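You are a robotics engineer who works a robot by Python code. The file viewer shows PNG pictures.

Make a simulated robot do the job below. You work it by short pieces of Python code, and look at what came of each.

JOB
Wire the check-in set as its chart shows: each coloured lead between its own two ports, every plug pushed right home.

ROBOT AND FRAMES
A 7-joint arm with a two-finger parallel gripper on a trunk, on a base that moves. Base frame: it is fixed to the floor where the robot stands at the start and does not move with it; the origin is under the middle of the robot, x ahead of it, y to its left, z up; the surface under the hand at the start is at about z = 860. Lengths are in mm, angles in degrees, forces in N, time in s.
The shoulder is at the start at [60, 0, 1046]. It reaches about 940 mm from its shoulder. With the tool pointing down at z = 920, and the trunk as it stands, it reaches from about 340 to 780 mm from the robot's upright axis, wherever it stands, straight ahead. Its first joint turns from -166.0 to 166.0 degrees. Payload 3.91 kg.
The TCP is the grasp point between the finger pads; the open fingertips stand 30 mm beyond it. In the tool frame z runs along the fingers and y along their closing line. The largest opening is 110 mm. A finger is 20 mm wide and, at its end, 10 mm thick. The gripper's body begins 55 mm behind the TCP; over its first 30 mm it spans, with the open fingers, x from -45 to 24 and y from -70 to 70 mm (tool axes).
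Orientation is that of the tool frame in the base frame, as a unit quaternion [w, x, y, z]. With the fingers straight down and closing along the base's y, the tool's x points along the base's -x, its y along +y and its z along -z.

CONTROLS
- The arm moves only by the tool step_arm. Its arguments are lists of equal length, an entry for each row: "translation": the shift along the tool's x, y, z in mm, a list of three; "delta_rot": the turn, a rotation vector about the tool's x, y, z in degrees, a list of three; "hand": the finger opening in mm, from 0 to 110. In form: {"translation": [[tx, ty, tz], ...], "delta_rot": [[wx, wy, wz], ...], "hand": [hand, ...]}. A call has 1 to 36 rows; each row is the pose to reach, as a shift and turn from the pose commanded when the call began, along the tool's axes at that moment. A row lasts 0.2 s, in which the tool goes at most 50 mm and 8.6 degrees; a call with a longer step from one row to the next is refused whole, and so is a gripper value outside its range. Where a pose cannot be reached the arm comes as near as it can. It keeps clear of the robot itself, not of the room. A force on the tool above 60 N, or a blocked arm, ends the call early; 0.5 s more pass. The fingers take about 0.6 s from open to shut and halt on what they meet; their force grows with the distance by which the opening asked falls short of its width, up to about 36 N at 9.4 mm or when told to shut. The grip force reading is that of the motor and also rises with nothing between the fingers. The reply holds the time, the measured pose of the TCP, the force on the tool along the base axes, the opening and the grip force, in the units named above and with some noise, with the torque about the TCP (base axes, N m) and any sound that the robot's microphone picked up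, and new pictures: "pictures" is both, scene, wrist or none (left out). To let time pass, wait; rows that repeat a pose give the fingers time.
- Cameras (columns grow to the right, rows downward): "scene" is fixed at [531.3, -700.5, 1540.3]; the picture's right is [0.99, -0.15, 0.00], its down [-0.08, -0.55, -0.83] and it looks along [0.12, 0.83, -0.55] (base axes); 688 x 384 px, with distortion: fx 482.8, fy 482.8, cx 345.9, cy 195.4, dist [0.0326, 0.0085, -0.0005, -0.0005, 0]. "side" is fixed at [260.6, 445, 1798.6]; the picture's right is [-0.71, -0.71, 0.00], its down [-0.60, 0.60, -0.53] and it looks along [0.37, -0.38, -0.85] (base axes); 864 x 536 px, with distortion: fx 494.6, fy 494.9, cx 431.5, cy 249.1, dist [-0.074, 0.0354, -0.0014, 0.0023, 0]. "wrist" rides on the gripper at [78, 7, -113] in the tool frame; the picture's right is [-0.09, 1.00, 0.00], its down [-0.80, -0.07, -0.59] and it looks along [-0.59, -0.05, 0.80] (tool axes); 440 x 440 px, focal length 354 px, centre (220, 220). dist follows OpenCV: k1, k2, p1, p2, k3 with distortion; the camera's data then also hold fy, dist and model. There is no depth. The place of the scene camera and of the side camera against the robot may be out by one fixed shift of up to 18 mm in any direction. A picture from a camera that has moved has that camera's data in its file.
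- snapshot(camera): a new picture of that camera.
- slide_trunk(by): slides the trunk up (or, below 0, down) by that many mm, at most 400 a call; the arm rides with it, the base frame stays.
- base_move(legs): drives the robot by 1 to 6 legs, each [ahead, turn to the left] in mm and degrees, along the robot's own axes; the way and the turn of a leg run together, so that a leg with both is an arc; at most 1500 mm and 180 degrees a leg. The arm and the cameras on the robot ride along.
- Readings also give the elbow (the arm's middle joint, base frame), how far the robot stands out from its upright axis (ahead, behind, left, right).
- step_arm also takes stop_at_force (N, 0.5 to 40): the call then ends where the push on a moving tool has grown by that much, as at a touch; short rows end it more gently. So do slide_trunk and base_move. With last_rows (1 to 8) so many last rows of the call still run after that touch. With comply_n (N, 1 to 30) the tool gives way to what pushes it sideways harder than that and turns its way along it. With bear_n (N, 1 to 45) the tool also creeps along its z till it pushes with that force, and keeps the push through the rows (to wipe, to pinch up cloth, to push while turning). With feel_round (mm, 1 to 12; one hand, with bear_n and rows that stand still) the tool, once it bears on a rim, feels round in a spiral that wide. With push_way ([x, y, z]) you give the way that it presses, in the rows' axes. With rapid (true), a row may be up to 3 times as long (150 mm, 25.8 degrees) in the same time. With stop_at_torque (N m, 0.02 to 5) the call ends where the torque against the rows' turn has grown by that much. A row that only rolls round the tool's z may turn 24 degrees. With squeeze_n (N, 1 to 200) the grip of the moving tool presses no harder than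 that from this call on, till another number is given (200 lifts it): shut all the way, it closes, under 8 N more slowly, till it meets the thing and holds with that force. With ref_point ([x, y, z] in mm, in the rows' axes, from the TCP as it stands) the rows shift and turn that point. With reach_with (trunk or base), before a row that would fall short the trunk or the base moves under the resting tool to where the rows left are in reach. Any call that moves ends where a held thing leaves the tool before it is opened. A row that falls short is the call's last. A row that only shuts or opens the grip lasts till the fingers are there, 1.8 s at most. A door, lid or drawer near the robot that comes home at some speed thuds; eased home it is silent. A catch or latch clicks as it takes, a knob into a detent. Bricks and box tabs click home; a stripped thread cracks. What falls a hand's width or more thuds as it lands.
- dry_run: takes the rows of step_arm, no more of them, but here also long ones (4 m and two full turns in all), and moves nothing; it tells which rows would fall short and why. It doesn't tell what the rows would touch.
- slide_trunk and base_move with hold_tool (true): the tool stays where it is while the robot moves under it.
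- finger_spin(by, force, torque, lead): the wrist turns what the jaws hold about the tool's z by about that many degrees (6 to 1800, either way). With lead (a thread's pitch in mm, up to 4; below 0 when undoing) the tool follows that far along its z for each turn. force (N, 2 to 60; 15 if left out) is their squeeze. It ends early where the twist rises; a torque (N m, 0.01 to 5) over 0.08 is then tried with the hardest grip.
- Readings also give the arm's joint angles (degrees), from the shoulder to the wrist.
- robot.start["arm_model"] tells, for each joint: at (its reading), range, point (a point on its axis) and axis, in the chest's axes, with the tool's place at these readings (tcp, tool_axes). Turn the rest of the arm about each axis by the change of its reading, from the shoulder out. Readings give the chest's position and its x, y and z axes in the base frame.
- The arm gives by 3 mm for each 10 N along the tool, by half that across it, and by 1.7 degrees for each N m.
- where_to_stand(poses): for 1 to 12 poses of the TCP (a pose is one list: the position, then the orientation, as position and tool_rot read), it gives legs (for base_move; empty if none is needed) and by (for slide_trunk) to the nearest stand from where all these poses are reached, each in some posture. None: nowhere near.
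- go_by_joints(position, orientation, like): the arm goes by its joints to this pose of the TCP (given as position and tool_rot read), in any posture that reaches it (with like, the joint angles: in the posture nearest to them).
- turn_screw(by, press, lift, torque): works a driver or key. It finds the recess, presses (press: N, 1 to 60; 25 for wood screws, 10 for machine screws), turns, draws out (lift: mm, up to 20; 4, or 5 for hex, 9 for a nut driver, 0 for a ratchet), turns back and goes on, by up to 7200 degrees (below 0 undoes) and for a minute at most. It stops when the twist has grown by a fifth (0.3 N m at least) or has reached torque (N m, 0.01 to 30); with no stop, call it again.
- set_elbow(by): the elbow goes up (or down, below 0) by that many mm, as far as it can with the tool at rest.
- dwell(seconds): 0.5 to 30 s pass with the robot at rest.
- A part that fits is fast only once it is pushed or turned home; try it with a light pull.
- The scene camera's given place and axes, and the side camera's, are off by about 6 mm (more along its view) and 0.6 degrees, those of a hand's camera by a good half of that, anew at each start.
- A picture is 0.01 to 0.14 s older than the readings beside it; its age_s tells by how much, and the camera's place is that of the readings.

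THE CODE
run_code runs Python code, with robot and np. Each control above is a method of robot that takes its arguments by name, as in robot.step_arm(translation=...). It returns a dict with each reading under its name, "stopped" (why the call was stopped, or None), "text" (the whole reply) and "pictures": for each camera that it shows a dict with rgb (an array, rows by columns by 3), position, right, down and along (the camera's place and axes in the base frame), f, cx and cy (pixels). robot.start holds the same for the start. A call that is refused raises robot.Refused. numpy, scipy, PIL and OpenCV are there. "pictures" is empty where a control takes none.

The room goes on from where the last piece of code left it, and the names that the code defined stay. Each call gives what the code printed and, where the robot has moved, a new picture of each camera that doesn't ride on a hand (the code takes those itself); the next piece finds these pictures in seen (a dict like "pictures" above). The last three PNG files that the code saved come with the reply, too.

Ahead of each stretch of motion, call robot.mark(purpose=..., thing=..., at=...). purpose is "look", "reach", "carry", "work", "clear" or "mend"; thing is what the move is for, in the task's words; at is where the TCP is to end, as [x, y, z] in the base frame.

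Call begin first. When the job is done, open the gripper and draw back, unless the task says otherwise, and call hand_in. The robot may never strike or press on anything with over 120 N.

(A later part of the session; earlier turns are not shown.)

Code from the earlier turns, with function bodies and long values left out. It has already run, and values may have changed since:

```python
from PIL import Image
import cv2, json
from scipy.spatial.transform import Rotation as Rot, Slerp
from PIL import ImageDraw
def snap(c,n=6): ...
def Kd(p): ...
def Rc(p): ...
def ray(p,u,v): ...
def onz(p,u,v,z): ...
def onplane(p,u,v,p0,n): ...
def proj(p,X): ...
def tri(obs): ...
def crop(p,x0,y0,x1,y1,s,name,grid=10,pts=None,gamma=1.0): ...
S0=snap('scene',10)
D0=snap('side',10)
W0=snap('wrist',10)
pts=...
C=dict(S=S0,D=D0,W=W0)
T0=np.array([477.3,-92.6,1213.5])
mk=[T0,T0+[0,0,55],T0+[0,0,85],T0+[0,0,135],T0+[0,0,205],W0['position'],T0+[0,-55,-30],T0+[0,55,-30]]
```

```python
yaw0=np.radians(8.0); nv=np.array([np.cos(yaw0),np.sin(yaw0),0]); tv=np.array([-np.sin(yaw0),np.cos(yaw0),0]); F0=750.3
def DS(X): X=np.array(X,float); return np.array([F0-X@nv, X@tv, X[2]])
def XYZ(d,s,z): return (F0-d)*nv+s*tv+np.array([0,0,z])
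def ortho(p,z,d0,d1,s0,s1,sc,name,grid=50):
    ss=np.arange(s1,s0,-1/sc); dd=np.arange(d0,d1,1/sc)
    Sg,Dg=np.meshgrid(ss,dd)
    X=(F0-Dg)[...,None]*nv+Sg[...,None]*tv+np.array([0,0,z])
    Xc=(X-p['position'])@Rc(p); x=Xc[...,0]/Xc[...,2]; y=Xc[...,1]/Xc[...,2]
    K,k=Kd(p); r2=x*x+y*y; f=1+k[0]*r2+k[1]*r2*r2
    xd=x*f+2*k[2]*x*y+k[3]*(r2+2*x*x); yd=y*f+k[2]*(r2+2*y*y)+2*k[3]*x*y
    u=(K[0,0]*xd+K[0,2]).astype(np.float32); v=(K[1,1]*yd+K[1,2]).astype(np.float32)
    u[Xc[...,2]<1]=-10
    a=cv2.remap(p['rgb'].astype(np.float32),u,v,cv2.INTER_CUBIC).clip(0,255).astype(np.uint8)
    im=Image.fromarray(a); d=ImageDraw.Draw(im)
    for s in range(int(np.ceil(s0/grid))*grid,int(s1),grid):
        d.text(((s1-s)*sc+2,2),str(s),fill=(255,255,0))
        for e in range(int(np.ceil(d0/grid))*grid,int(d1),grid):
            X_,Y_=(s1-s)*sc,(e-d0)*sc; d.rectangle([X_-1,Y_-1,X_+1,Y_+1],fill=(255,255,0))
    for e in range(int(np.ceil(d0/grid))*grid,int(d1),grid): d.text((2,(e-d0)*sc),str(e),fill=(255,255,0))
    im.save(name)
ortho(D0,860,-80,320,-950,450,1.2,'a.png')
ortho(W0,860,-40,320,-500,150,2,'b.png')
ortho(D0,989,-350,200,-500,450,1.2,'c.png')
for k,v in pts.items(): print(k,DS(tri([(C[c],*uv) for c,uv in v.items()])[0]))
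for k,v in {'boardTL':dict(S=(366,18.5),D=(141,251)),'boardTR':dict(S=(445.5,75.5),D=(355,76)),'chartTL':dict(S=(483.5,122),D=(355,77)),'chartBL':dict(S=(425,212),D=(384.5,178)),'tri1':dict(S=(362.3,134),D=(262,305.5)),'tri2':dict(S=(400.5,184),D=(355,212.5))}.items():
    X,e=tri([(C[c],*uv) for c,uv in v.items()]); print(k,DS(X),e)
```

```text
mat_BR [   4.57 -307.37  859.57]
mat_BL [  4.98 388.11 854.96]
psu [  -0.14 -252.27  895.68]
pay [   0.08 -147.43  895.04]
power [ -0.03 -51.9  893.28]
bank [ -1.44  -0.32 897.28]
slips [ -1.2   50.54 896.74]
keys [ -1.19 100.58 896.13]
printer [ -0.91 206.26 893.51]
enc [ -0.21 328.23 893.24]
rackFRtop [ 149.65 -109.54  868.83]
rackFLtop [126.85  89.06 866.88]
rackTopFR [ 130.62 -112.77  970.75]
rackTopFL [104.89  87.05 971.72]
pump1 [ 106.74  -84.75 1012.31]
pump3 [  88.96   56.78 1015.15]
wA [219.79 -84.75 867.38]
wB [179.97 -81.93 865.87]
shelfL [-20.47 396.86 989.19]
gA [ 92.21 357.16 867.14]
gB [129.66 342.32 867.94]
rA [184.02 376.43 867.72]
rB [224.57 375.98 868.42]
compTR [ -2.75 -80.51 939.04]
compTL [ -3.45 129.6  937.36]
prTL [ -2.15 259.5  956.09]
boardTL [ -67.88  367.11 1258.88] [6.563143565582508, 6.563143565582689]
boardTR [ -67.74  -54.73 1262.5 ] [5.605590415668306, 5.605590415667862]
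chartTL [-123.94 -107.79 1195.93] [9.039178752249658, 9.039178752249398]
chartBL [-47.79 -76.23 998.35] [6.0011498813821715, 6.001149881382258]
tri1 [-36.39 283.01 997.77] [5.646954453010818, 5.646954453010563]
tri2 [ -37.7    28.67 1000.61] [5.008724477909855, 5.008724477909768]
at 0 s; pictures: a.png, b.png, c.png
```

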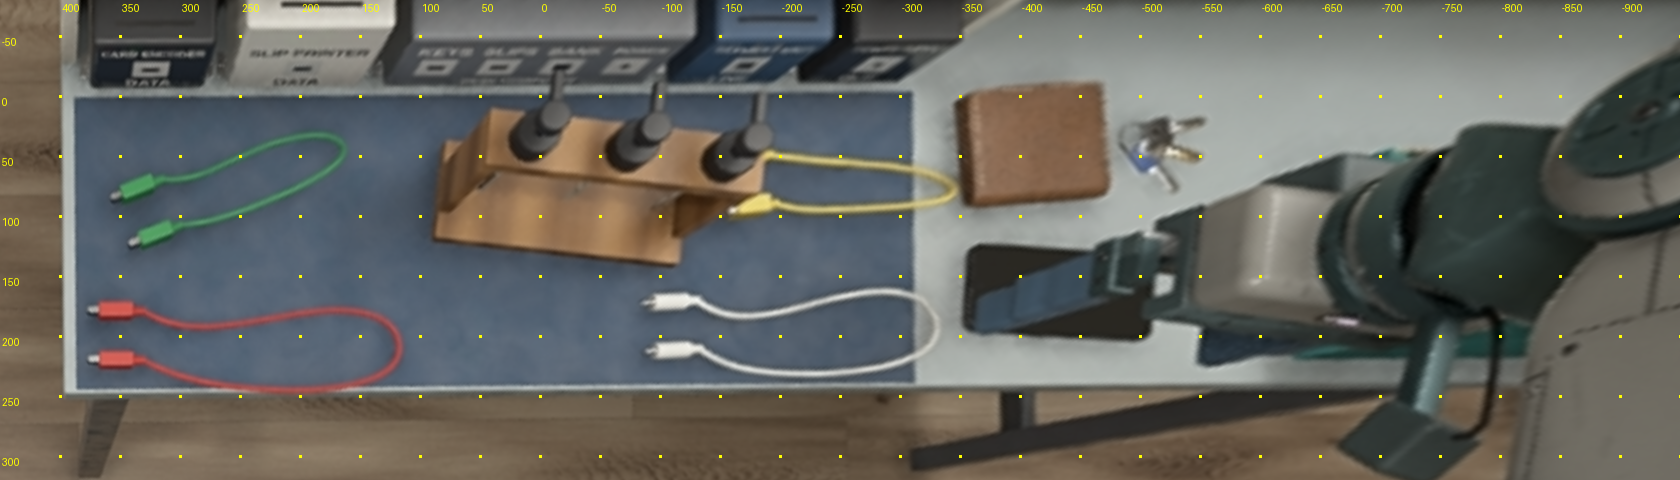

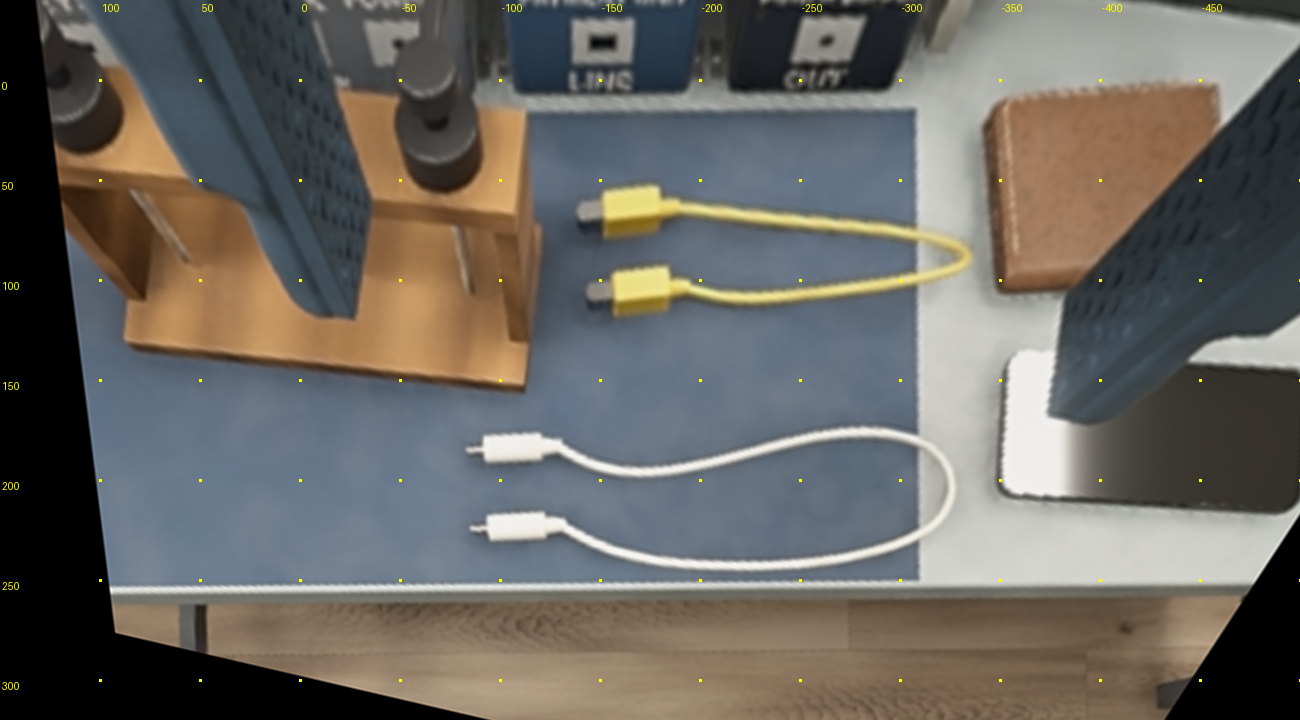

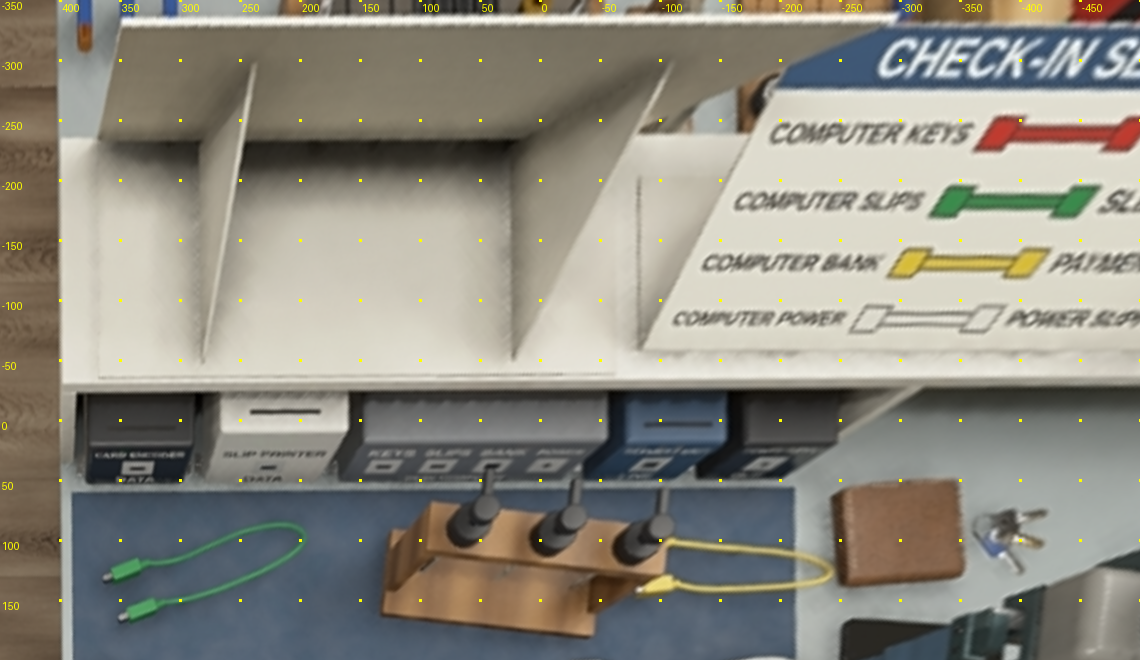

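```python
def q2R(q): return Rot.from_quat([q[1],q[2],q[3],q[0]])
def R2q(R): q=R.as_quat(); return [q[3],q[0],q[1],q[2]]
def state(n=4):
    rs=[robot.snapshot(camera='wrist') for i in range(n)]
    return np.mean([r['position'] for r in rs],0), Rot.concatenate([q2R(r['tool_rot']) for r in rs]).mean(), rs[-1]
r=robot.snapshot(camera='wrist'); print(r.keys()); print(r['text'])
def frame(x,z):
    z=np.array(z,float);z/=np.linalg.norm(z); x=np.array(x,float); x=x-z*(x@z); x/=np.linalg.norm(x)
    return Rot.from_matrix(np.array([x,np.cross(z,x),z]).T)
def hd(a): a=np.radians(a); return np.array([np.cos(a),np.sin(a),0])
UP=np.array([0,0,1.])
def Rplug(yaw,tilt):
    t=np.radians(tilt); return frame(-hd(yaw),hd(yaw)*np.sin(t)-UP*np.cos(t))
def Rrack(yaw): return frame(hd(yaw-90),hd(yaw))
def rel(p0,R0,ps,Rs):
    return [ (R0.inv().apply(p-p0)).tolist() for p in ps],[np.degrees((R0.inv()*R).as_rotvec()).tolist() for R in Rs]
p0=np.array(robot.start['position']);R0=q2R(robot.start['tool_rot'])
ps=[np.array([550,41,975.]),np.array([637,41,966.]),np.array([637,60,1125.]),XYZ(60,121,1125),XYZ(-56,121,1104)]
Rs=[Rrack(1.5)]*3+[Rrack(8)]*2
t,w=rel(p0,R0,ps,Rs)
d=robot.dry_run(translation=t,delta_rot=w,hand=[40]*len(t)); print(d)
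```

```text
dict_keys(['stopped', 'text', 'taken', 'pictures'])
taken
{'stopped': None, 'text': 'every row is in reach', 'every row is in reach': '', 'pictures': {}}
at 0 s; pictures: scene, side
```

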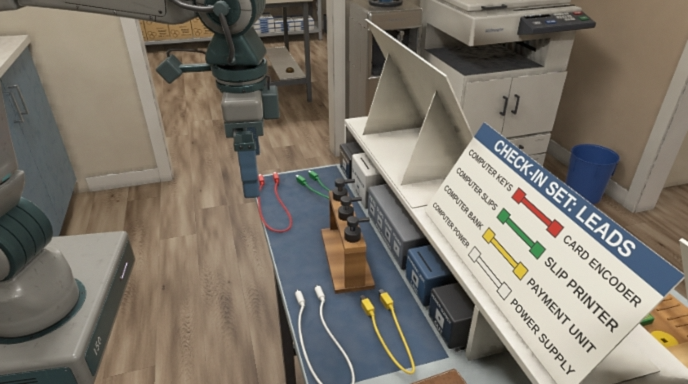

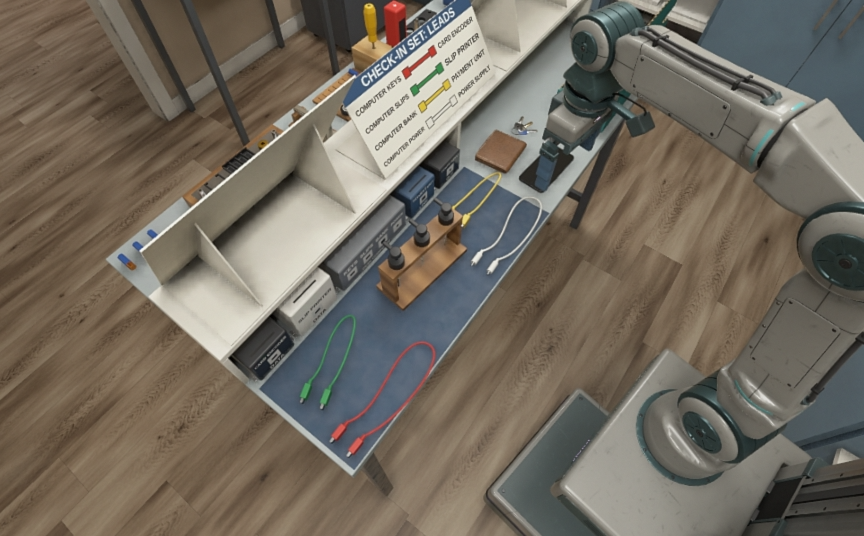

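```python
AM=robot.start['arm_model']
def fk(q,chest=np.array([0.1,0.4,1046.2]),full=False):
    R=np.eye(3);t=np.zeros(3);Ps=[];Ax=[]
    for i in range(7):
        a=np.array(AM['axis'][i]);a/=np.linalg.norm(a);p=np.array(AM['point'][i])
        Ps.append(R@p+t+chest);Ax.append(R@a)
        Ri=Rot.from_rotvec(a*np.radians(q[i]-AM['at'][i])).as_matrix()
        t=R@(p-Ri@p)+t;R=R@Ri
    P=R@np.array(AM['tcp'])+t+chest; RR=Rot.from_matrix(R@np.array(AM['tool_axes']).T)
    return (P,RR,np.array(Ps),np.array(Ax)) if full else (P,RR)
def ik(p,R,q,it=60,chest=np.array([0.1,0.4,1046.2])):
    q=np.array(q,float);lo,hi=np.array(AM['range']).T
    for k in range(it):
        P,RR,Ps,Ax=fk(q,chest,True)
        e=np.r_[(p-P)/300,(R*RR.inv()).as_rotvec()]
        J=np.r_[np.cross(Ax,P-Ps).T/300,Ax.T]
        Jp=J.T@np.linalg.inv(J@J.T+1e-3*np.eye(6))
        g=np.zeros(7);g[2]=-0.1*np.radians(q[2])
        dq=Jp@e+(np.eye(7)-Jp@J)@g
        q=np.clip(q+np.degrees(dq).clip(-10,10),lo,hi)
    return q,np.linalg.norm(e)
class St: pass
st=St(); st.p=p0.copy(); st.R=R0; st.h=110.; st.r=robot.start
def spath(wps,v=38,w=7.0,blend=0.18,nmin=3,start=None):
    # wps: list of (pos,Rot,hand); rounded corners, eased ends
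    W=[start or (st.p,st.R,st.h)]+list(wps)
    L=[max(np.linalg.norm(np.array(b[0])-a[0])/v,np.degrees((a[1].inv()*b[1]).magnitude())/w,1e-3) for a,b in zip(W,W[1:])]
    c=np.r_[0,np.cumsum(L)];N=400;u=np.linspace(0,c[-1],N)
    Pp=np.array([np.interp(u,c,[x[0][i] for x in W]) for i in range(3)]).T
    H=np.interp(u,c,[x[2] for x in W]); Q=Slerp(c,Rot.concatenate([x[1] for x in W]))(u.clip(0,c[-1])).as_quat()
    for i in range(1,N):
        if Q[i]@Q[i-1]<0: Q[i]*=-1
    A=np.c_[Pp,Q,H]
    if len(W)>2 and blend>0:
        k=max(1,int(min(blend*c[-1],0.8*min(L))/c[-1]*N)); 
        Ap=np.r_[2*A[0]-A[k:0:-1],A,2*A[-1]-A[-2:-k-2:-1]]
        ker=np.hanning(2*k+3)[1:-1];ker/=ker.sum(); A=np.array([np.convolve(Ap[:,i],ker,'valid') for i in range(8)]).T
    n=max(nmin,int(np.ceil(c[-1]+2)))
    sp=np.minimum(1,np.minimum(np.arange(1,n+1),np.arange(n,0,-1))/3.); f=np.cumsum(sp)/sp.sum()
    B=np.array([np.interp(f*c[-1],u,A[:,i]) for i in range(8)]).T
    return [(b[:3],Rot.from_quat(b[3:7]),float(np.clip(b[7],0,110))) for b in B]
LOG=[]
def show(r):
    p=np.array(r['position']); 
    print('t',r['time'],'pos',p,'DS',DS(p),'F',r['ft_force'],'T',r['torque'],'grip',r['grip_width'],r['grip_force'],'stop',r['stopped'],'q',r['joint angles'])
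    known={'stopped','text','time','position','tool_rot','ft_force','torque','grip_width','grip_force','joint angles','elbow','trunk travel left (down, up)','robot x, y, heading','stands out','chest position','chest axes','pictures'}
    for k in r:
        if k not in known: print('   +',k,':',r[k])
def dry(rows,start=None):
    s=start or (st.p,st.R)
    if len(rows)>36: rows=[rows[i] for i in np.unique(np.linspace(0,len(rows)-1,36).round().astype(int))]
    t,w=rel(s[0],s[1],[x[0] for x in rows],[x[1] for x in rows])
    return robot.dry_run(translation=t,delta_rot=w,hand=[x[2] for x in rows])['text']
def run(rows,quiet=False,**kw):
    assert len(rows)<=36,len(rows)
    t,w=rel(st.p,st.R,[x[0] for x in rows],[x[1] for x in rows])
    r=robot.step_arm(translation=t,delta_rot=w,hand=[x[2] for x in rows],**kw)
    st.r=r; st.h=rows[-1][2]; st.mp=np.array(r['position']); st.mR=q2R(r['tool_rot']); LOG.append(r)
    dev=st.mp-rows[-1][0]; ang=np.degrees((st.mR*rows[-1][1].inv()).as_rotvec())
    if r['stopped'] or 'bear_n' in kw or 'comply_n' in kw or np.linalg.norm(dev)>8: st.p,st.R=st.mp.copy(),st.mR
    else: st.p,st.R=np.array(rows[-1][0]),rows[-1][1]
    if not quiet: show(r); print('   dev',dev,ang)
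    return r
def simq(rows,q=None):
    q=q if q is not None else st.r['joint angles']; out=[]
    for p,R,h in rows:
        q,e=ik(p,R,q,15,np.array(st.r['chest position'])); out.append(np.r_[q,e])
    return np.array(out)
VIEWS=[]
def wsnap(name,n=8):
    p=snap('wrist',n); p['tp']=np.array(st.r['position']); p['tR']=q2R(st.r['tool_rot']); p['name']=name; VIEWS.append(p); return p
W0['tp']=p0;W0['tR']=R0;W0['name']='start';VIEWS.append(W0)
q0=np.array(robot.start['joint angles'])
pre=np.array([565,39,967.])
q1,e=ik(pre,Rrack(1.5),[-5,30,0,125,0,-65,-90]);print(q1,e)
q1b,e=ik(pre,Rrack(1.5),[-5,30,0,125,0,-65,90]);print(q1b,e)
for qq in (q1,):
  for f in np.linspace(0,1,9):
    P_,R_,Ps,_=fk(q0+(qq-q0)*f,full=True);print(P_,R_.as_matrix()[:,2],Ps[5])
print(ik(XYZ(-56,121,1104),Rrack(8),q1))
for yw in (98,8): print(ik(XYZ(100,-165,892),Rplug(yw,20),q0))
```

```text
[ -6.33  39.07   0.01 141.73   4.84 -90.79 -89.94] 1.231351244474724e-08
[-31.78  43.15 -27.13 141.73   9.31 -88.52 -71.82] 0.00035271864864222686
[ 477.64  -91.77 1213.  ] [-0.  0. -1.] [ 477.98  -91.84 1418.  ]
[ 541.06  -83.16 1146.2 ] [ 0.19 -0.02 -0.98] [ 501.39  -79.48 1347.3 ]
[ 590.73  -68.38 1087.44] [ 0.38 -0.03 -0.92] [ 512.54  -62.93 1276.87]
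[ 625.13  -49.95 1038.36] [ 0.55 -0.03 -0.83] [ 511.46  -43.96 1208.86]
[ 643.49  -30.08 1000.19] [ 0.71 -0.03 -0.71] [ 498.77  -24.28 1145.27]
[645.78 -10.42 973.78] [ 0.83 -0.02 -0.56] [ 475.56   -5.48 1087.91]
[632.63   7.92 959.56] [ 0.92 -0.02 -0.38] [ 443.39   11.08 1038.32]
[605.18  24.43 957.48] [ 0.98  0.   -0.2 ] [404.17  24.37 997.73]
[565.  39. 967.] [1.   0.03 0.  ] [360.07  33.71 967.02]
(array([ -21.03,   40.05,    0.52,   92.5 ,   19.43,  -44.3 , -104.51]), np.float64(5.688259793938147e-07))
(array([  16.76,   52.11,    6.57,   72.39,   15.11,   63.65, -118.07]), np.float64(1.9648330188445547e-05))
(array([ 10.29,  40.34,   2.1 ,  95.98,  10.37,  24.88, -25.61]), np.float64(5.42761235002405e-06))
at 0 s; pictures: none, as the robot has not moved
```

```python
def apr(az,pitch,roll):
    # pitch: degrees below level; roll 0 = camera underneath / toward the robot
    pt=np.radians(pitch); z=hd(az)*np.cos(pt)-UP*np.sin(pt); x=-hd(az)*np.sin(pt)-UP*np.cos(pt)
    return frame(x,z)*Rot.from_rotvec([0,0,np.radians(roll)])
print(np.degrees((apr(1.5,0,-90).inv()*Rrack(1.5)).magnitude()), np.degrees((apr(-12,90,-12).inv()*R0).magnitude()))
wps=[]
for f in np.linspace(0,1,7)[1:]:
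    p=p0+(pre-p0)*f; az=np.degrees(np.arctan2(p[1],p[0]-60))*(1-f**3)+1.5*f**3
    wps.append((p,apr(az,90*(1-f),-12-78*f),110-66*f))
rows=spath(wps);print(len(rows));print(simq(rows));print(dry(rows))
```

```text
1.2722218725854067e-14 0.11459152082900466
21
[[ 14.17   5.1    2.18  92.24  -0.34  81.24 -13.54   0.  ]
 [ 12.54   3.78   1.18  95.27  -0.38  76.45 -16.08   0.  ]
 [ 11.22   1.93   0.82  99.78  -0.4   69.15 -19.88   0.  ]
 [ 10.1    0.29   0.64 104.22  -0.34  61.74 -23.76   0.  ]
 [  9.05  -1.11   0.53 108.59  -0.36  54.2  -27.64   0.  ]
 [  8.04  -2.25   0.45 112.85  -0.41  46.5  -31.55   0.  ]
 [  7.07  -3.08   0.37 117.02  -0.32  38.6  -35.63   0.  ]
 [  6.11  -3.55   0.29 121.09  -0.26  30.43 -39.7    0.  ]
 [  5.15  -3.61   0.22 125.03  -0.26  21.92 -43.73   0.  ]
 [  4.15  -3.16   0.05 128.79   0.13  13.09 -48.21   0.  ]
 [  2.52  -2.14  -0.74 132.34   1.81   3.86 -53.98   0.  ]
 [  1.61  -0.44  -0.78 135.63  -1.52  -5.85 -54.71   0.  ]
 [  1.61   2.01   0.07 138.58  -0.72 -16.   -59.61   0.  ]
 [  0.77   5.29   0.11 141.09  -0.31 -26.58 -64.09   0.  ]
 [ -0.31   9.44   0.04 143.08   0.34 -37.58 -68.66   0.  ]
 [ -1.45  14.42  -0.06 144.42   0.91 -48.83 -73.05   0.  ]
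 [ -2.68  20.08  -0.16 145.01   1.63 -60.01 -77.38   0.  ]
 [ -4.1   26.25  -0.25 144.77   2.82 -70.93 -81.66   0.  ]
 [ -5.56  32.67  -0.36 143.67   4.09 -81.28 -85.74   0.  ]
 [ -6.38  36.95  -0.4  142.46   4.71 -87.71 -88.36   0.  ]
 [ -6.67  39.07  -0.35 141.73   4.9  -90.77 -89.71   0.  ]]
every row is in reach
at 0 s; pictures: scene, side
```

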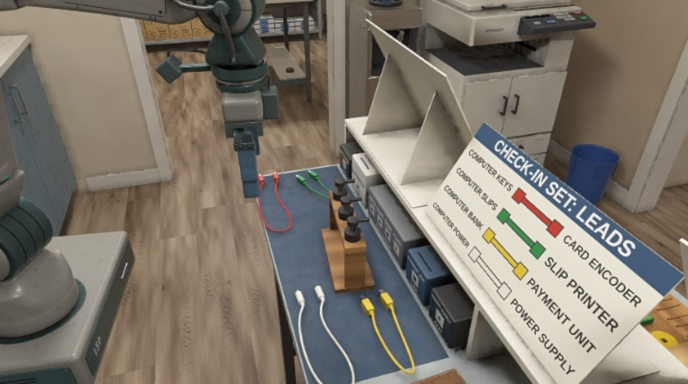

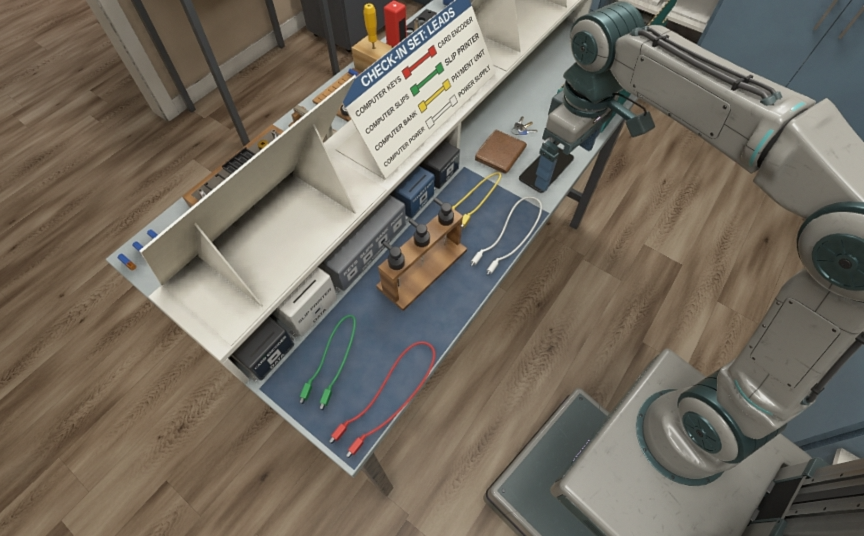

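```python
wps=[]
for f in np.linspace(0,1,7)[1:]:
    p=p0+(pre-p0)*f+np.array([28*np.sin(np.pi*f),0,0]); az=np.degrees(np.arctan2(p[1],p[0]-60))*(1-f**3)+1.5*f**3
    wps.append((p,apr(az,90*(1-f),-12-78*f),110-66*f))
rows=spath(wps)
robot.mark(purpose='reach',thing='rack in front of the computer ports',at=pre.tolist())
r=run(rows); print(r['text'])
W1=wsnap('rackpre'); crop(W1,0,0,440,440,2.5,'a.png',grid=20); print({k:v for k,v in W1.items() if k!='rgb'})
```

```text
t 4.7 pos [565.5  39.1 967. ] DS [184.86 -39.98 967.  ] F [0.1, -0.7, -0.5] T [-0.02, 0.0, -0.03] grip 44.9 0.0 stop None q [-14.9, 39.6, -8.9, 141.6, 6.4, -90.4, -84.3]
   + joints allow a turn about the tool's z of : [360.0, -180.0]
   dev [ 0.5  0.1 -0. ] [ 0.   -0.34 -0.01]
time: 4.7
position: [565.5, 39.1, 967.0]
tool_rot: [0.508, -0.505, 0.492, -0.495]
ft_force: [0.1, -0.7, -0.5]
torque: [-0.02, 0.0, -0.03]
grip_width: 44.9
grip_force: 0.0
joint angles: [-14.9, 39.6, -8.9, 141.6, 6.4, -90.4, -84.3]
elbow: [325.9, 62.5, 1316.4]
joints allow a turn about the tool's z of: [360.0, -180.0]
trunk travel left (down, up): [-491.0, 119.0]
robot x, y, heading: [-3.1, 0.6, -0.2]
stands out: [596.0, 250.0, 258.0, 258.0]
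chest position: [0.2, 0.4, 1046.5]
chest axes: [[1.0, 0.0, -0.0001], [0.0, 1.0, 0.0], [0.0001, 0.0, 1.0]]
{'position': array([453.8, -40.3, 958.9]), 'right': array([ 0.  ,  0.09, -1.  ]), 'down': array([-0.62,  0.78,  0.07]), 'along': array([0.79, 0.61, 0.05]), 'f': 354.1, 'cx': 220.0, 'cy': 220.0, 'age_s': 0.042, 'tp': array([565.5,  39.1, 967. ]), 'tR': Rotation.from_matrix(array([[ 0.03,  0.01,  1.  ],
                            [-1.  ,  0.  ,  0.03],
                            [ 0.  , -1.  ,  0.01]])), 'name': 'rackpre'}
at 5 s; pictures: scene, side, a.png
```

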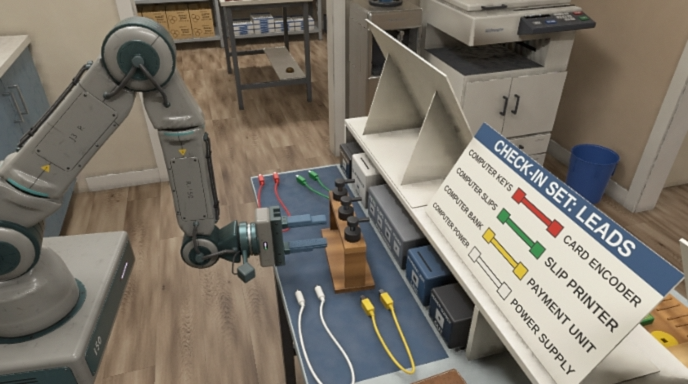

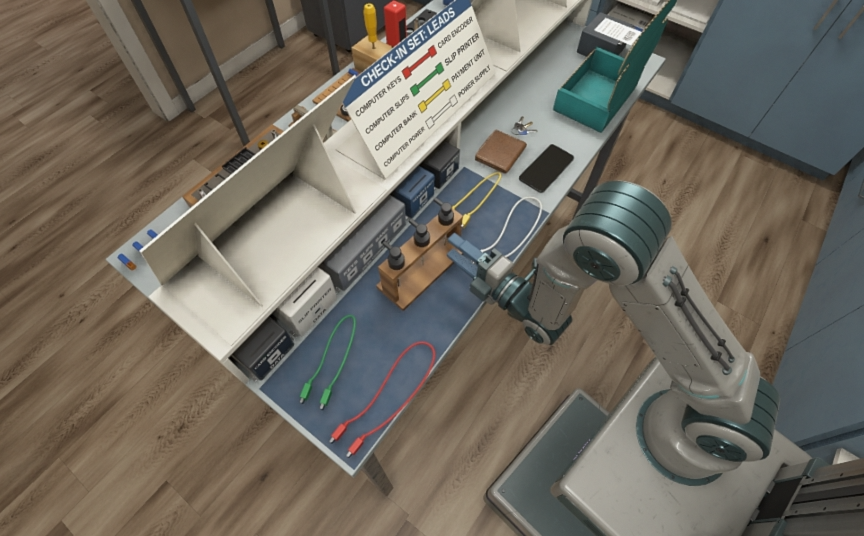

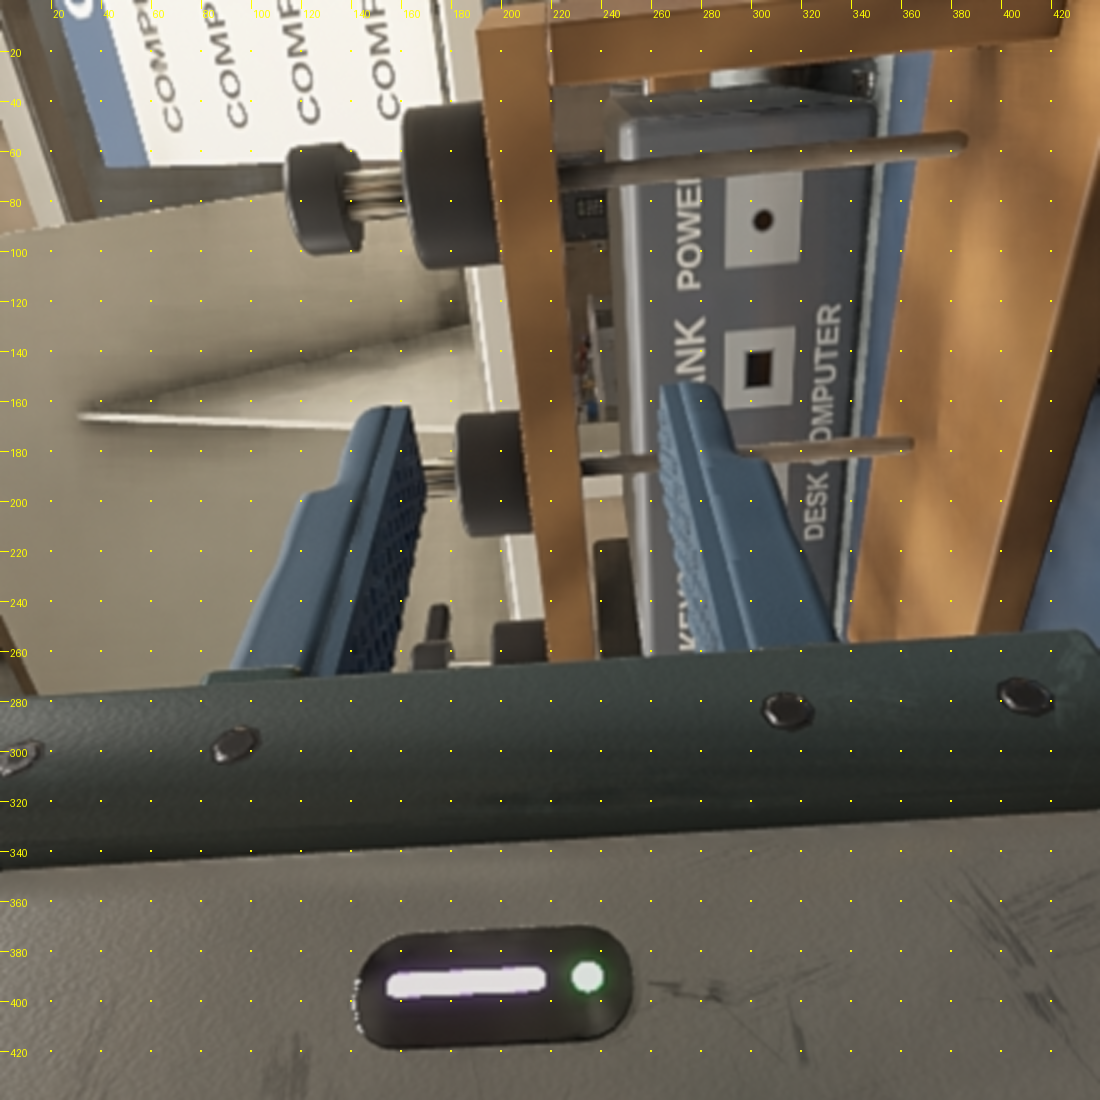

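```python
for k,o in {'railFR':[(W0,283.5,189),(W1,190.5,11)],'power':[(W0,325.5,225.3),(W1,304.8,87.4)],'tube1':[(W0,295.7,164.3),(W1,386,55.5)],'pump1':[(W0,316.5,221.5),(W1,116,80)]}.items():
    X,e=tri(o);print(k,X,DS(X),e)
for uv in [(208,165),(230,165),(217,260),(237,260)]: print(onplane(W1,*uv,np.array([627,-25,0]),hd(1.5)))
for uv in [(180,41),(180,106),(195,165),(195,213),(205,248)]: print(onplane(W1,*uv,np.array([646,-25,0]),hd(1.5)))
def camtool(p): 
    return p['tR'].inv().apply(p['position']-p['tp']), p['tR'].inv().as_matrix()@Rc(p)
with np.printoptions(precision=4): print(camtool(W0),camtool(W1))
tips=lambda p,h:[p['tp']+p['tR'].apply([x,y*h/2,30]) for x in(-10,10) for y in (-1,1)]
print(proj(W1,tips(W1,44.9)),proj(W0,tips(W0,109.9)))
crop(W1,110,60,340,280,5,'a.png',pts=proj(W1,tips(W1,44.9)))
S1=snap('scene');D1=snap('side');crop(S1,220,170,400,300,7,'b.png',pts=proj(S1,tips(W1,44.9)))
```

```text
railFR [619.13 -24.49 972.54] [ 140.6  -110.42  972.54] [4.821729545015603, 4.82172954501564]
power [732.92  49.34 901.64] [ 17.65 -53.14 901.64] [3.675825230551419, 3.675825230551565]
tube1 [635.51   4.6  884.02] [120.34 -83.89 884.02] [4.100771139828997, 4.100771139828987]
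pump1 [ 636.7     4.8  1015.23] [ 119.13  -83.86 1015.23] [4.149866603645092, 4.149866603645052]
[624.92  54.52 974.02]
[624.89  55.55 962.03]
[623.07 125.27 975.62]
[623.04 126.39 962.35]
[645.45  -4.08 982.11]
[644.62  27.79 987.07]
[643.66  64.22 983.54]
[642.73  99.72 988.16]
[641.92 130.99 984.97]
(array([  79.824 ,    8.6   , -111.9406]), array([[-0.0887, -0.7997, -0.5937],
       [ 0.9961, -0.0716, -0.0523],
       [-0.0007, -0.5961,  0.8029]])) (array([  76.4689,    7.4236, -113.7729]), array([[-0.0872, -0.8003, -0.5934],
       [ 0.9962, -0.0714, -0.05  ],
       [-0.0024, -0.5955,  0.8033]]))
[[172.52 189.95]
 [267.26 182.7 ]
 [164.97 151.44]
 [266.9  143.08]] [[104.96 202.92]
 [336.06 185.43]
 [ 92.4  165.97]
 [340.97 145.73]]
at 5 s; pictures: a.png, b.png
```

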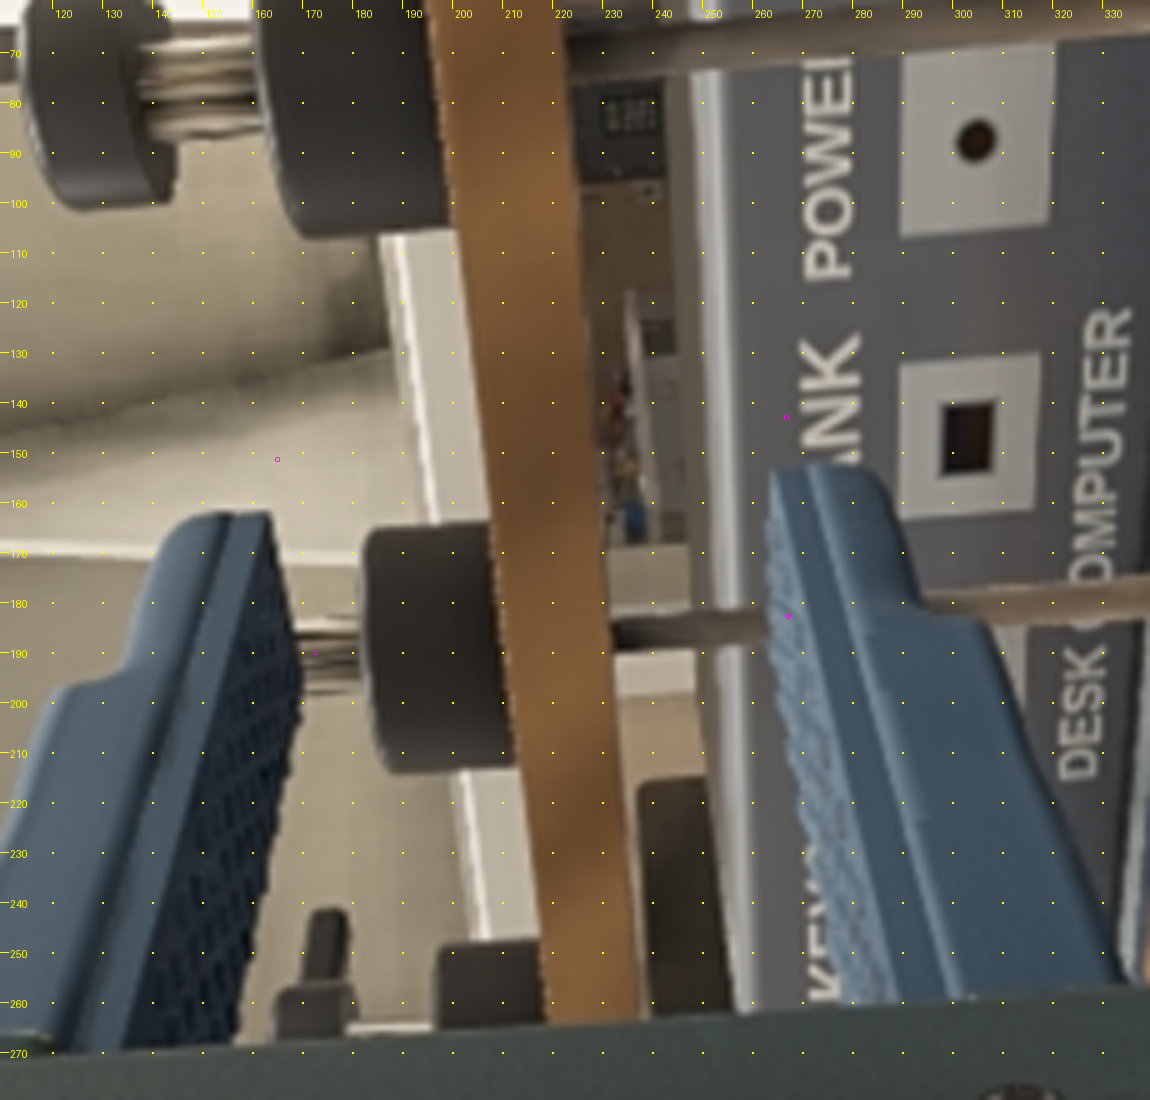

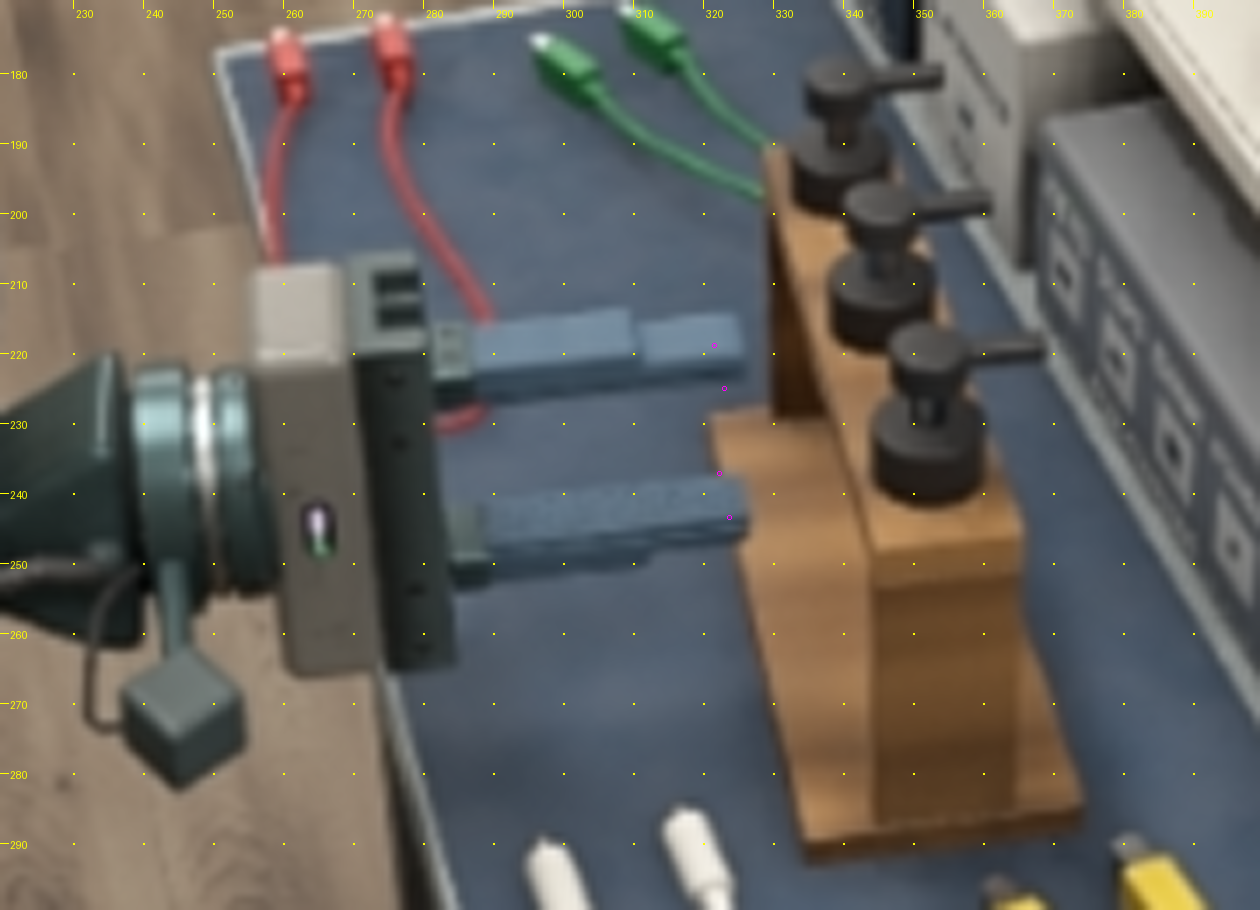

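```python
from scipy.optimize import least_squares
Rm0=Rot.from_matrix([camtool(W0)[1],camtool(W1)[1]]).mean(); cm0=np.array([78.2,7,-112.6])
OBS={}  # name -> list of (viewkey,u,v,sigma)
for k,v in pts.items():
    OBS[k]=[({'S':'S','D':'D','W':'start'}[c],*uv,0.4 if k in('psu','pay','power','slips','keys','printer','enc','mat_BR','mat_BL') else 0.9) for c,uv in v.items()]
OBS['rackTopFR'].append(('rackpre',190.5,11,1.5)); OBS['power'].append(('rackpre',304.8,87.4,.4)); OBS['bank'].append(('rackpre',303,147.1,.4))
OBS['tube1']=[('start',295.7,164.3,1),('rackpre',386,55.5,1.5)]
OBS['tri2top']=[('S',436,90,1.5),('D',314,124,1.5),('rackpre',30,166,2)]
KNOWN=[('S',W1['tp']+W1['tR'].apply([0,22.4,30]),325.3,240.3,1.),('S',p0+R0.apply([0,-60,-30]),251.3,197,1.5),('D',p0+R0.apply([0,60,-30]),540,188,1.5),('D',p0+R0.apply([0,-60,-30]),583.5,147.5,2.5)]
def vw(n): return [v for v in VIEWS if v['name']==n][-1]
def mk(p,pos,R,f=None):
    q=dict(p);q['position']=pos;q['right'],q['down'],q['along']=R.T
    if f: q['f']=f
    return q
CAL=np.zeros(19)
def cam(key,x=None,img=None):
    x=CAL if x is None else x
    if isinstance(key,str) and key in 'SD':
        p=C[key];o=0 if key=='S' else 6
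        return mk(img or p,p['position']+x[o:o+3],Rot.from_rotvec(np.radians(x[o+3:o+6])).as_matrix()@Rot.from_matrix(Rc(p)).as_matrix())
    p=vw(key) if isinstance(key,str) else key
    return mk(p,p['tp']+p['tR'].apply(cm0+x[12:15]),(p['tR']*Rot.from_rotvec(np.radians(x[15:18]))*Rm0).as_matrix(),354.1+x[18])
def ba(verbose=True):
    global CAL,PT
    names=[k for k in OBS if len(OBS[k])>1]
    X0=np.array([tri([(cam(o[0]),o[1],o[2]) for o in OBS[k]])[0] for k in names])
    keys=sorted({o[0] for k in names for o in OBS[k]})
    idx={c:[(i,o) for i,k in enumerate(names) for o in OBS[k] if o[0]==c] for c in keys}
    sig=np.array([10]*3+[.6]*3+[10]*3+[.6]*3+[2.5]*3+[.35]*3+[.7])
    def res(x):
        X=x[19:].reshape(-1,3);out=[x[:19]/sig]
        for c in keys:
            cc=cam(c,x);I=[i for i,o in idx[c]];O=np.array([o[1:] for i,o in idx[c]])
            out.append(((proj(cc,X[I])-O[:,:2])/O[:,2:3]).ravel())
        for c,Xk,u,v,s in KNOWN: out.append((proj(cam(c,x),Xk)[0]-[u,v])/s)
        return np.concatenate(out)
    s=least_squares(res,np.r_[CAL,X0.ravel()],loss='soft_l1',f_scale=2,x_scale='jac')
    CAL=s.x[:19];PT=dict(zip(names,s.x[19:].reshape(-1,3)));sd=np.sqrt(np.diag(np.linalg.pinv(s.jac.T@s.jac)))
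    print('rms',np.sqrt(np.mean(s.fun**2)),'max',np.abs(s.fun).max());print('CAL',CAL);print('sd',sd[:19]);print('known',s.fun[-2*len(KNOWN):])
    if verbose:
        for i,k in enumerate(names): print(k,PT[k],DS(PT[k]),sd[19+3*i:22+3*i])
ba()
c1=cam('rackpre')
for uv in [(208,165),(230,165),(217,260),(237,260)]: print(onplane(c1,*uv,PT['rackTopFR'],hd(1.5)))
for uv in [(180,41),(180,106),(195,165),(195,213)]: print(onplane(c1,*uv,PT['tube1'],hd(1.5)))
print(proj(c1,tips(W1,44.9)))
```

```text
rms 2.04727233857088 max 20.09716913497361
CAL [-10.38 -16.04  29.5   -0.57   0.48  -0.3   -8.83  -8.38  22.69   0.27   0.98   0.42   9.    -2.14 -12.95  -0.09  -0.18  -0.17  -0.51]
sd [4.3  7.43 8.49 0.39 0.33 0.28 6.01 6.06 9.35 0.33 0.37 0.29 2.17 1.99 3.52 0.24 0.28 0.24 0.75]
known [  2.48   0.72  -0.67 -20.1    2.   -11.89   2.19  -6.82]
mat_BR [ 774.93 -207.17  862.05] [  11.74 -313.    862.05] [4.04 2.   3.31]
mat_BL [672.18 489.04 854.16] [ 16.6  390.73 854.16] [3.86 6.37 4.61]
psu [ 771.41 -150.87  899.9 ] [   7.4  -256.76  899.9 ] [3.8  1.9  2.81]
pay [755.45 -45.76 900.24] [   8.57 -150.46  900.24] [3.51 2.05 2.53]
power [741.4   49.76 899.36] [  9.19 -53.9  899.36] [3.33 2.43 2.18]
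bank [733.42 100.27 899.32] [ 10.06  -2.78 899.32] [3.45 3.15 2.18]
slips [726.24 150.48 898.66] [ 10.19  47.95 898.66] [3.31 3.22 2.54]
keys [719.13 200.61 897.99] [ 10.25  98.58 897.99] [3.32 3.6  2.67]
printer [703.98 306.6  894.99] [ 10.5  205.64 894.99] [3.43 4.48 3.13]
enc [686.11 429.15 893.98] [ 11.14 329.49 893.98] [3.67 5.64 3.84]
rackFRtop [599.36 -29.48 875.56] [ 160.87 -112.61  875.56] [2.64 2.24 3.32]
rackFLtop [593.85 171.86 874.43] [138.31  87.54 874.43] [2.63 3.51 3.38]
rackTopFR [619.68 -28.81 976.64] [ 140.66 -114.78  976.64] [2.27 1.91 1.82]
rackTopFL [614.39 171.61 978.05] [118.01  84.43 978.05] [2.69 3.47 2.95]
pump1 [ 638.49    1.44 1021.87] [ 117.83  -87.43 1021.87] [2.56 2.1  2.39]
pump3 [ 635.17  143.65 1022.38] [ 101.32   53.86 1022.38] [2.69 3.25 2.71]
wA [525.56 -14.07 874.86] [231.82 -87.08 874.86] [2.24 2.35 3.56]
wB [565.1   -5.79 873.03] [191.51 -84.38 873.03] [2.44 2.37 3.44]
shelfL [697.71 500.72 991.54] [-10.31 398.75 991.54] [4.24 6.35 4.41]
gA [587.93 444.72 868.77] [106.2  358.56 868.77] [3.5  5.97 5.03]
gB [552.01 424.2  870.5 ] [144.63 343.24 870.5 ] [3.28 5.75 4.94]
rA [492.17 450.49 871.16] [200.22 377.61 871.16] [3.17 5.98 5.2 ]
rB [451.42 444.05 872.77] [241.47 376.9  872.77] [3.07 5.9  5.21]
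compTR [746.8   19.58 941.98] [  8.04 -84.55 941.98] [3.61 2.85 2.88]
compTL [717.61 229.91 940.34] [  7.68 127.8  940.34] [3.59 4.04 3.23]
prTL [698.31 359.97 959.1 ] [  8.68 259.28 959.1 ] [3.75 5.04 3.71]
tube1 [640.48   2.73 879.1 ] [115.68 -86.43 879.1 ] [3.62 2.36 3.17]
tri2top [ 826.54  143.26 1212.5 ] [ -88.14   26.84 1212.5 ] [3.93 3.71 3.43]
[617.71  46.64 976.6 ]
[617.68  47.67 964.26]
[615.8  119.63 978.1 ]
[615.77 120.76 964.43]
[640.89 -13.15 985.26]
[640.03  19.96 990.35]
[639.03  57.85 986.62]
[638.06  94.84 991.35]
[[182.56 193.95]
 [269.15 187.52]
 [176.47 159.32]
 [269.06 151.99]]
at 5 s; pictures: none, as the robot has not moved
```

```python
KNOWN=[('S',W1['tp']+W1['tR'].apply([0,22.4,30]),325.3,240.3,1.),('S',p0+R0.apply([0,-60,30]),251.3,197,1.5),('D',p0+R0.apply([0,60,30]),540,188,1.5),('D',p0+R0.apply([0,-58,30]),583.5,147.5,2.5)]
CAL=np.zeros(19);ba()
c1=cam('rackpre')
for uv in [(208,165),(230,165),(217,260),(237,260)]: print(onplane(c1,*uv,PT['rackTopFR'],hd(1.5)))
for uv in [(180,41),(180,106),(195,165),(195,213)]: print(onplane(c1,*uv,PT['tube1'],hd(1.5)))
print(proj(c1,tips(W1,44.9)))
```

```text
rms 0.37299027311096117 max 1.5824773053619379
CAL [-9.21 -5.86 -0.88  0.27  0.06 -0.27 -6.18 -4.12 -8.13 -0.05  0.23 -0.08  3.96  1.95 -3.59 -0.29 -0.2  -0.04 -0.25]
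sd [4.03 5.59 4.43 0.26 0.29 0.25 4.89 5.2  5.74 0.3  0.26 0.25 1.74 1.79 2.24 0.24 0.24 0.22 0.7 ]
known [ 0.72 -0.47 -0.43 -0.09  0.96 -0.52  0.51  0.33]
mat_BR [ 774.15 -200.47  859.51] [  11.58 -306.26  859.51] [2.9  1.53 2.67]
mat_BL [674.67 482.82 857.83] [ 15.   384.22 857.83] [3.06 4.43 3.43]
psu [ 771.   -145.26  896.27] [   7.02 -251.15  896.27] [2.71 1.46 2.28]
pay [755.8  -41.56 896.7 ] [   7.64 -146.34  896.7 ] [2.48 1.54 2.02]
power [742.27  52.62 896.22] [  7.93 -51.2  896.22] [2.36 1.72 1.62]
bank [734.78 101.87 896.27] [  8.49  -1.39 896.27] [2.62 2.24 1.62]
slips [727.49 151.99 896.22] [  8.73  49.26 896.22] [2.39 2.35 2.  ]
keys [720.55 201.28 896.07] [  8.75  99.04 896.07] [2.43 2.6  2.09]
printer [705.69 305.21 894.44] [  9.   204.03 894.44] [2.59 3.18 2.42]
enc [688.05 424.82 895.27] [  9.82 324.93 895.27] [2.87 3.94 2.93]
rackFRtop [603.19 -24.56 870.31] [ 156.4  -108.27  870.31] [2.05 1.79 2.78]
rackFLtop [597.84 174.23 871.02] [134.03  89.33 871.02] [2.06 2.62 2.84]
rackTopFR [622.41 -24.38 971.23] [ 137.34 -110.76  971.23] [1.7  1.45 1.47]
rackTopFL [617.59 173.9  971.84] [114.51  86.25 971.84] [2.19 2.7  2.57]
pump1 [ 641.6     5.52 1014.2 ] [ 114.18  -83.83 1014.2 ] [1.95 1.61 1.89]
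pump3 [ 637.65  146.29 1014.77] [  98.5    56.13 1014.77] [2.16 2.55 2.32]
wA [530.62  -8.86 868.46] [226.08 -82.62 868.46] [1.74 1.86 2.89]
wB [569.57  -0.9  867.41] [186.4  -80.16 867.41] [1.9  1.87 2.85]
shelfL [698.29 494.72 990.99] [-10.05 392.72 990.99] [3.53 4.5  3.75]
gA [592.6  440.61 870.2 ] [102.14 353.85 870.2 ] [2.94 4.32 4.19]
gB [557.61 420.99 871.09] [139.53 339.29 871.09] [2.75 4.19 4.15]
rA [499.38 447.   871.63] [193.57 373.15 871.63] [2.65 4.37 4.39]
rB [459.67 441.07 872.65] [233.72 372.81 872.65] [2.53 4.34 4.44]
compTR [747.27  22.92 937.17] [  7.11 -81.3  937.17] [2.72 2.37 2.54]
compTL [718.81 230.17 937.36] [  6.45 127.89 937.36] [2.81 3.07 2.83]
prTL [699.62 357.69 957.19] [  7.71 256.84 957.19] [3.03 3.68 3.2 ]
tube1 [641.74   6.21 877.73] [113.94 -83.16 877.73] [2.96 1.81 2.48]
tri2top [ 825.4   143.74 1201.08] [ -87.07   27.47 1201.08] [3.06 2.93 2.42]
[620.51  48.34 971.6 ]
[620.48  49.38 959.73]
[618.67 118.59 973.22]
[618.64 119.75 960.06]
[642.15  -9.36 979.64]
[641.32  22.37 984.6 ]
[640.37  58.73 981.11]
[639.44  94.18 985.73]
[[170.57 196.39]
 [262.27 189.24]
 [163.11 159.71]
 [261.56 151.54]]
at 5 s; pictures: none, as the robot has not moved
```

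```python
RACKG=np.array([630,41,965.7])
robot.mark(purpose='reach',thing='rack in front of the computer ports',at=RACKG.tolist())
rows=spath([(RACKG,Rrack(1.5),32)],v=25)
rows+=[(RACKG,Rrack(1.5),18),(RACKG,Rrack(1.5),0),(RACKG,Rrack(1.5),0)]
r=run(rows)
Wg=wsnap('rackgrip'); crop(Wg,0,0,440,300,2.5,'a.png',grid=20)
if 8<r['grip_width']<15 and not r['stopped']:
    robot.mark(purpose='carry',thing='rack, to the shelf',at=(RACKG+[0,0,14]).tolist())
    r=run([(RACKG+[0,0,z],Rrack(1.5),0) for z in (2,5,9,14)],stop_at_force=15)
    Wl=wsnap('racklift'); crop(Wl,0,0,440,300,2.5,'b.png',grid=20)
```

```text
t 7.3 pos [631.   40.4 965.6] DS [119.82 -47.81 965.6 ] F [1.1, 1.4, 2.3] T [0.01, -0.01, 0.0] grip 12.0 35.7 stop None q [-14.2, 41.8, -9.7, 130.3, 5.4, -81.3, -84.3]
   + mean force : [1.06, 0.95, 1.71]
   + joints allow a turn about the tool's z of : [360.0, -180.0]
   dev [ 1.  -0.6 -0.1] [-0.11 -0.12  0.1 ]
t 8.5 pos [631.7  40.9 979. ] DS [119.06 -47.41 979.  ] F [-0.2, -0.3, -3.0] T [-0.08, 0.02, -0.01] grip 12.1 36.1 stop None q [-14.4, 39.5, -10.0, 130.8, 5.2, -79.3, -84.8]
   + joints allow a turn about the tool's z of : [360.0, -180.0]
   dev [ 1.7 -0.1 -0.7] [-0.17  0.06 -0.07]
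at 9 s; pictures: scene, side, a.png, b.png
```

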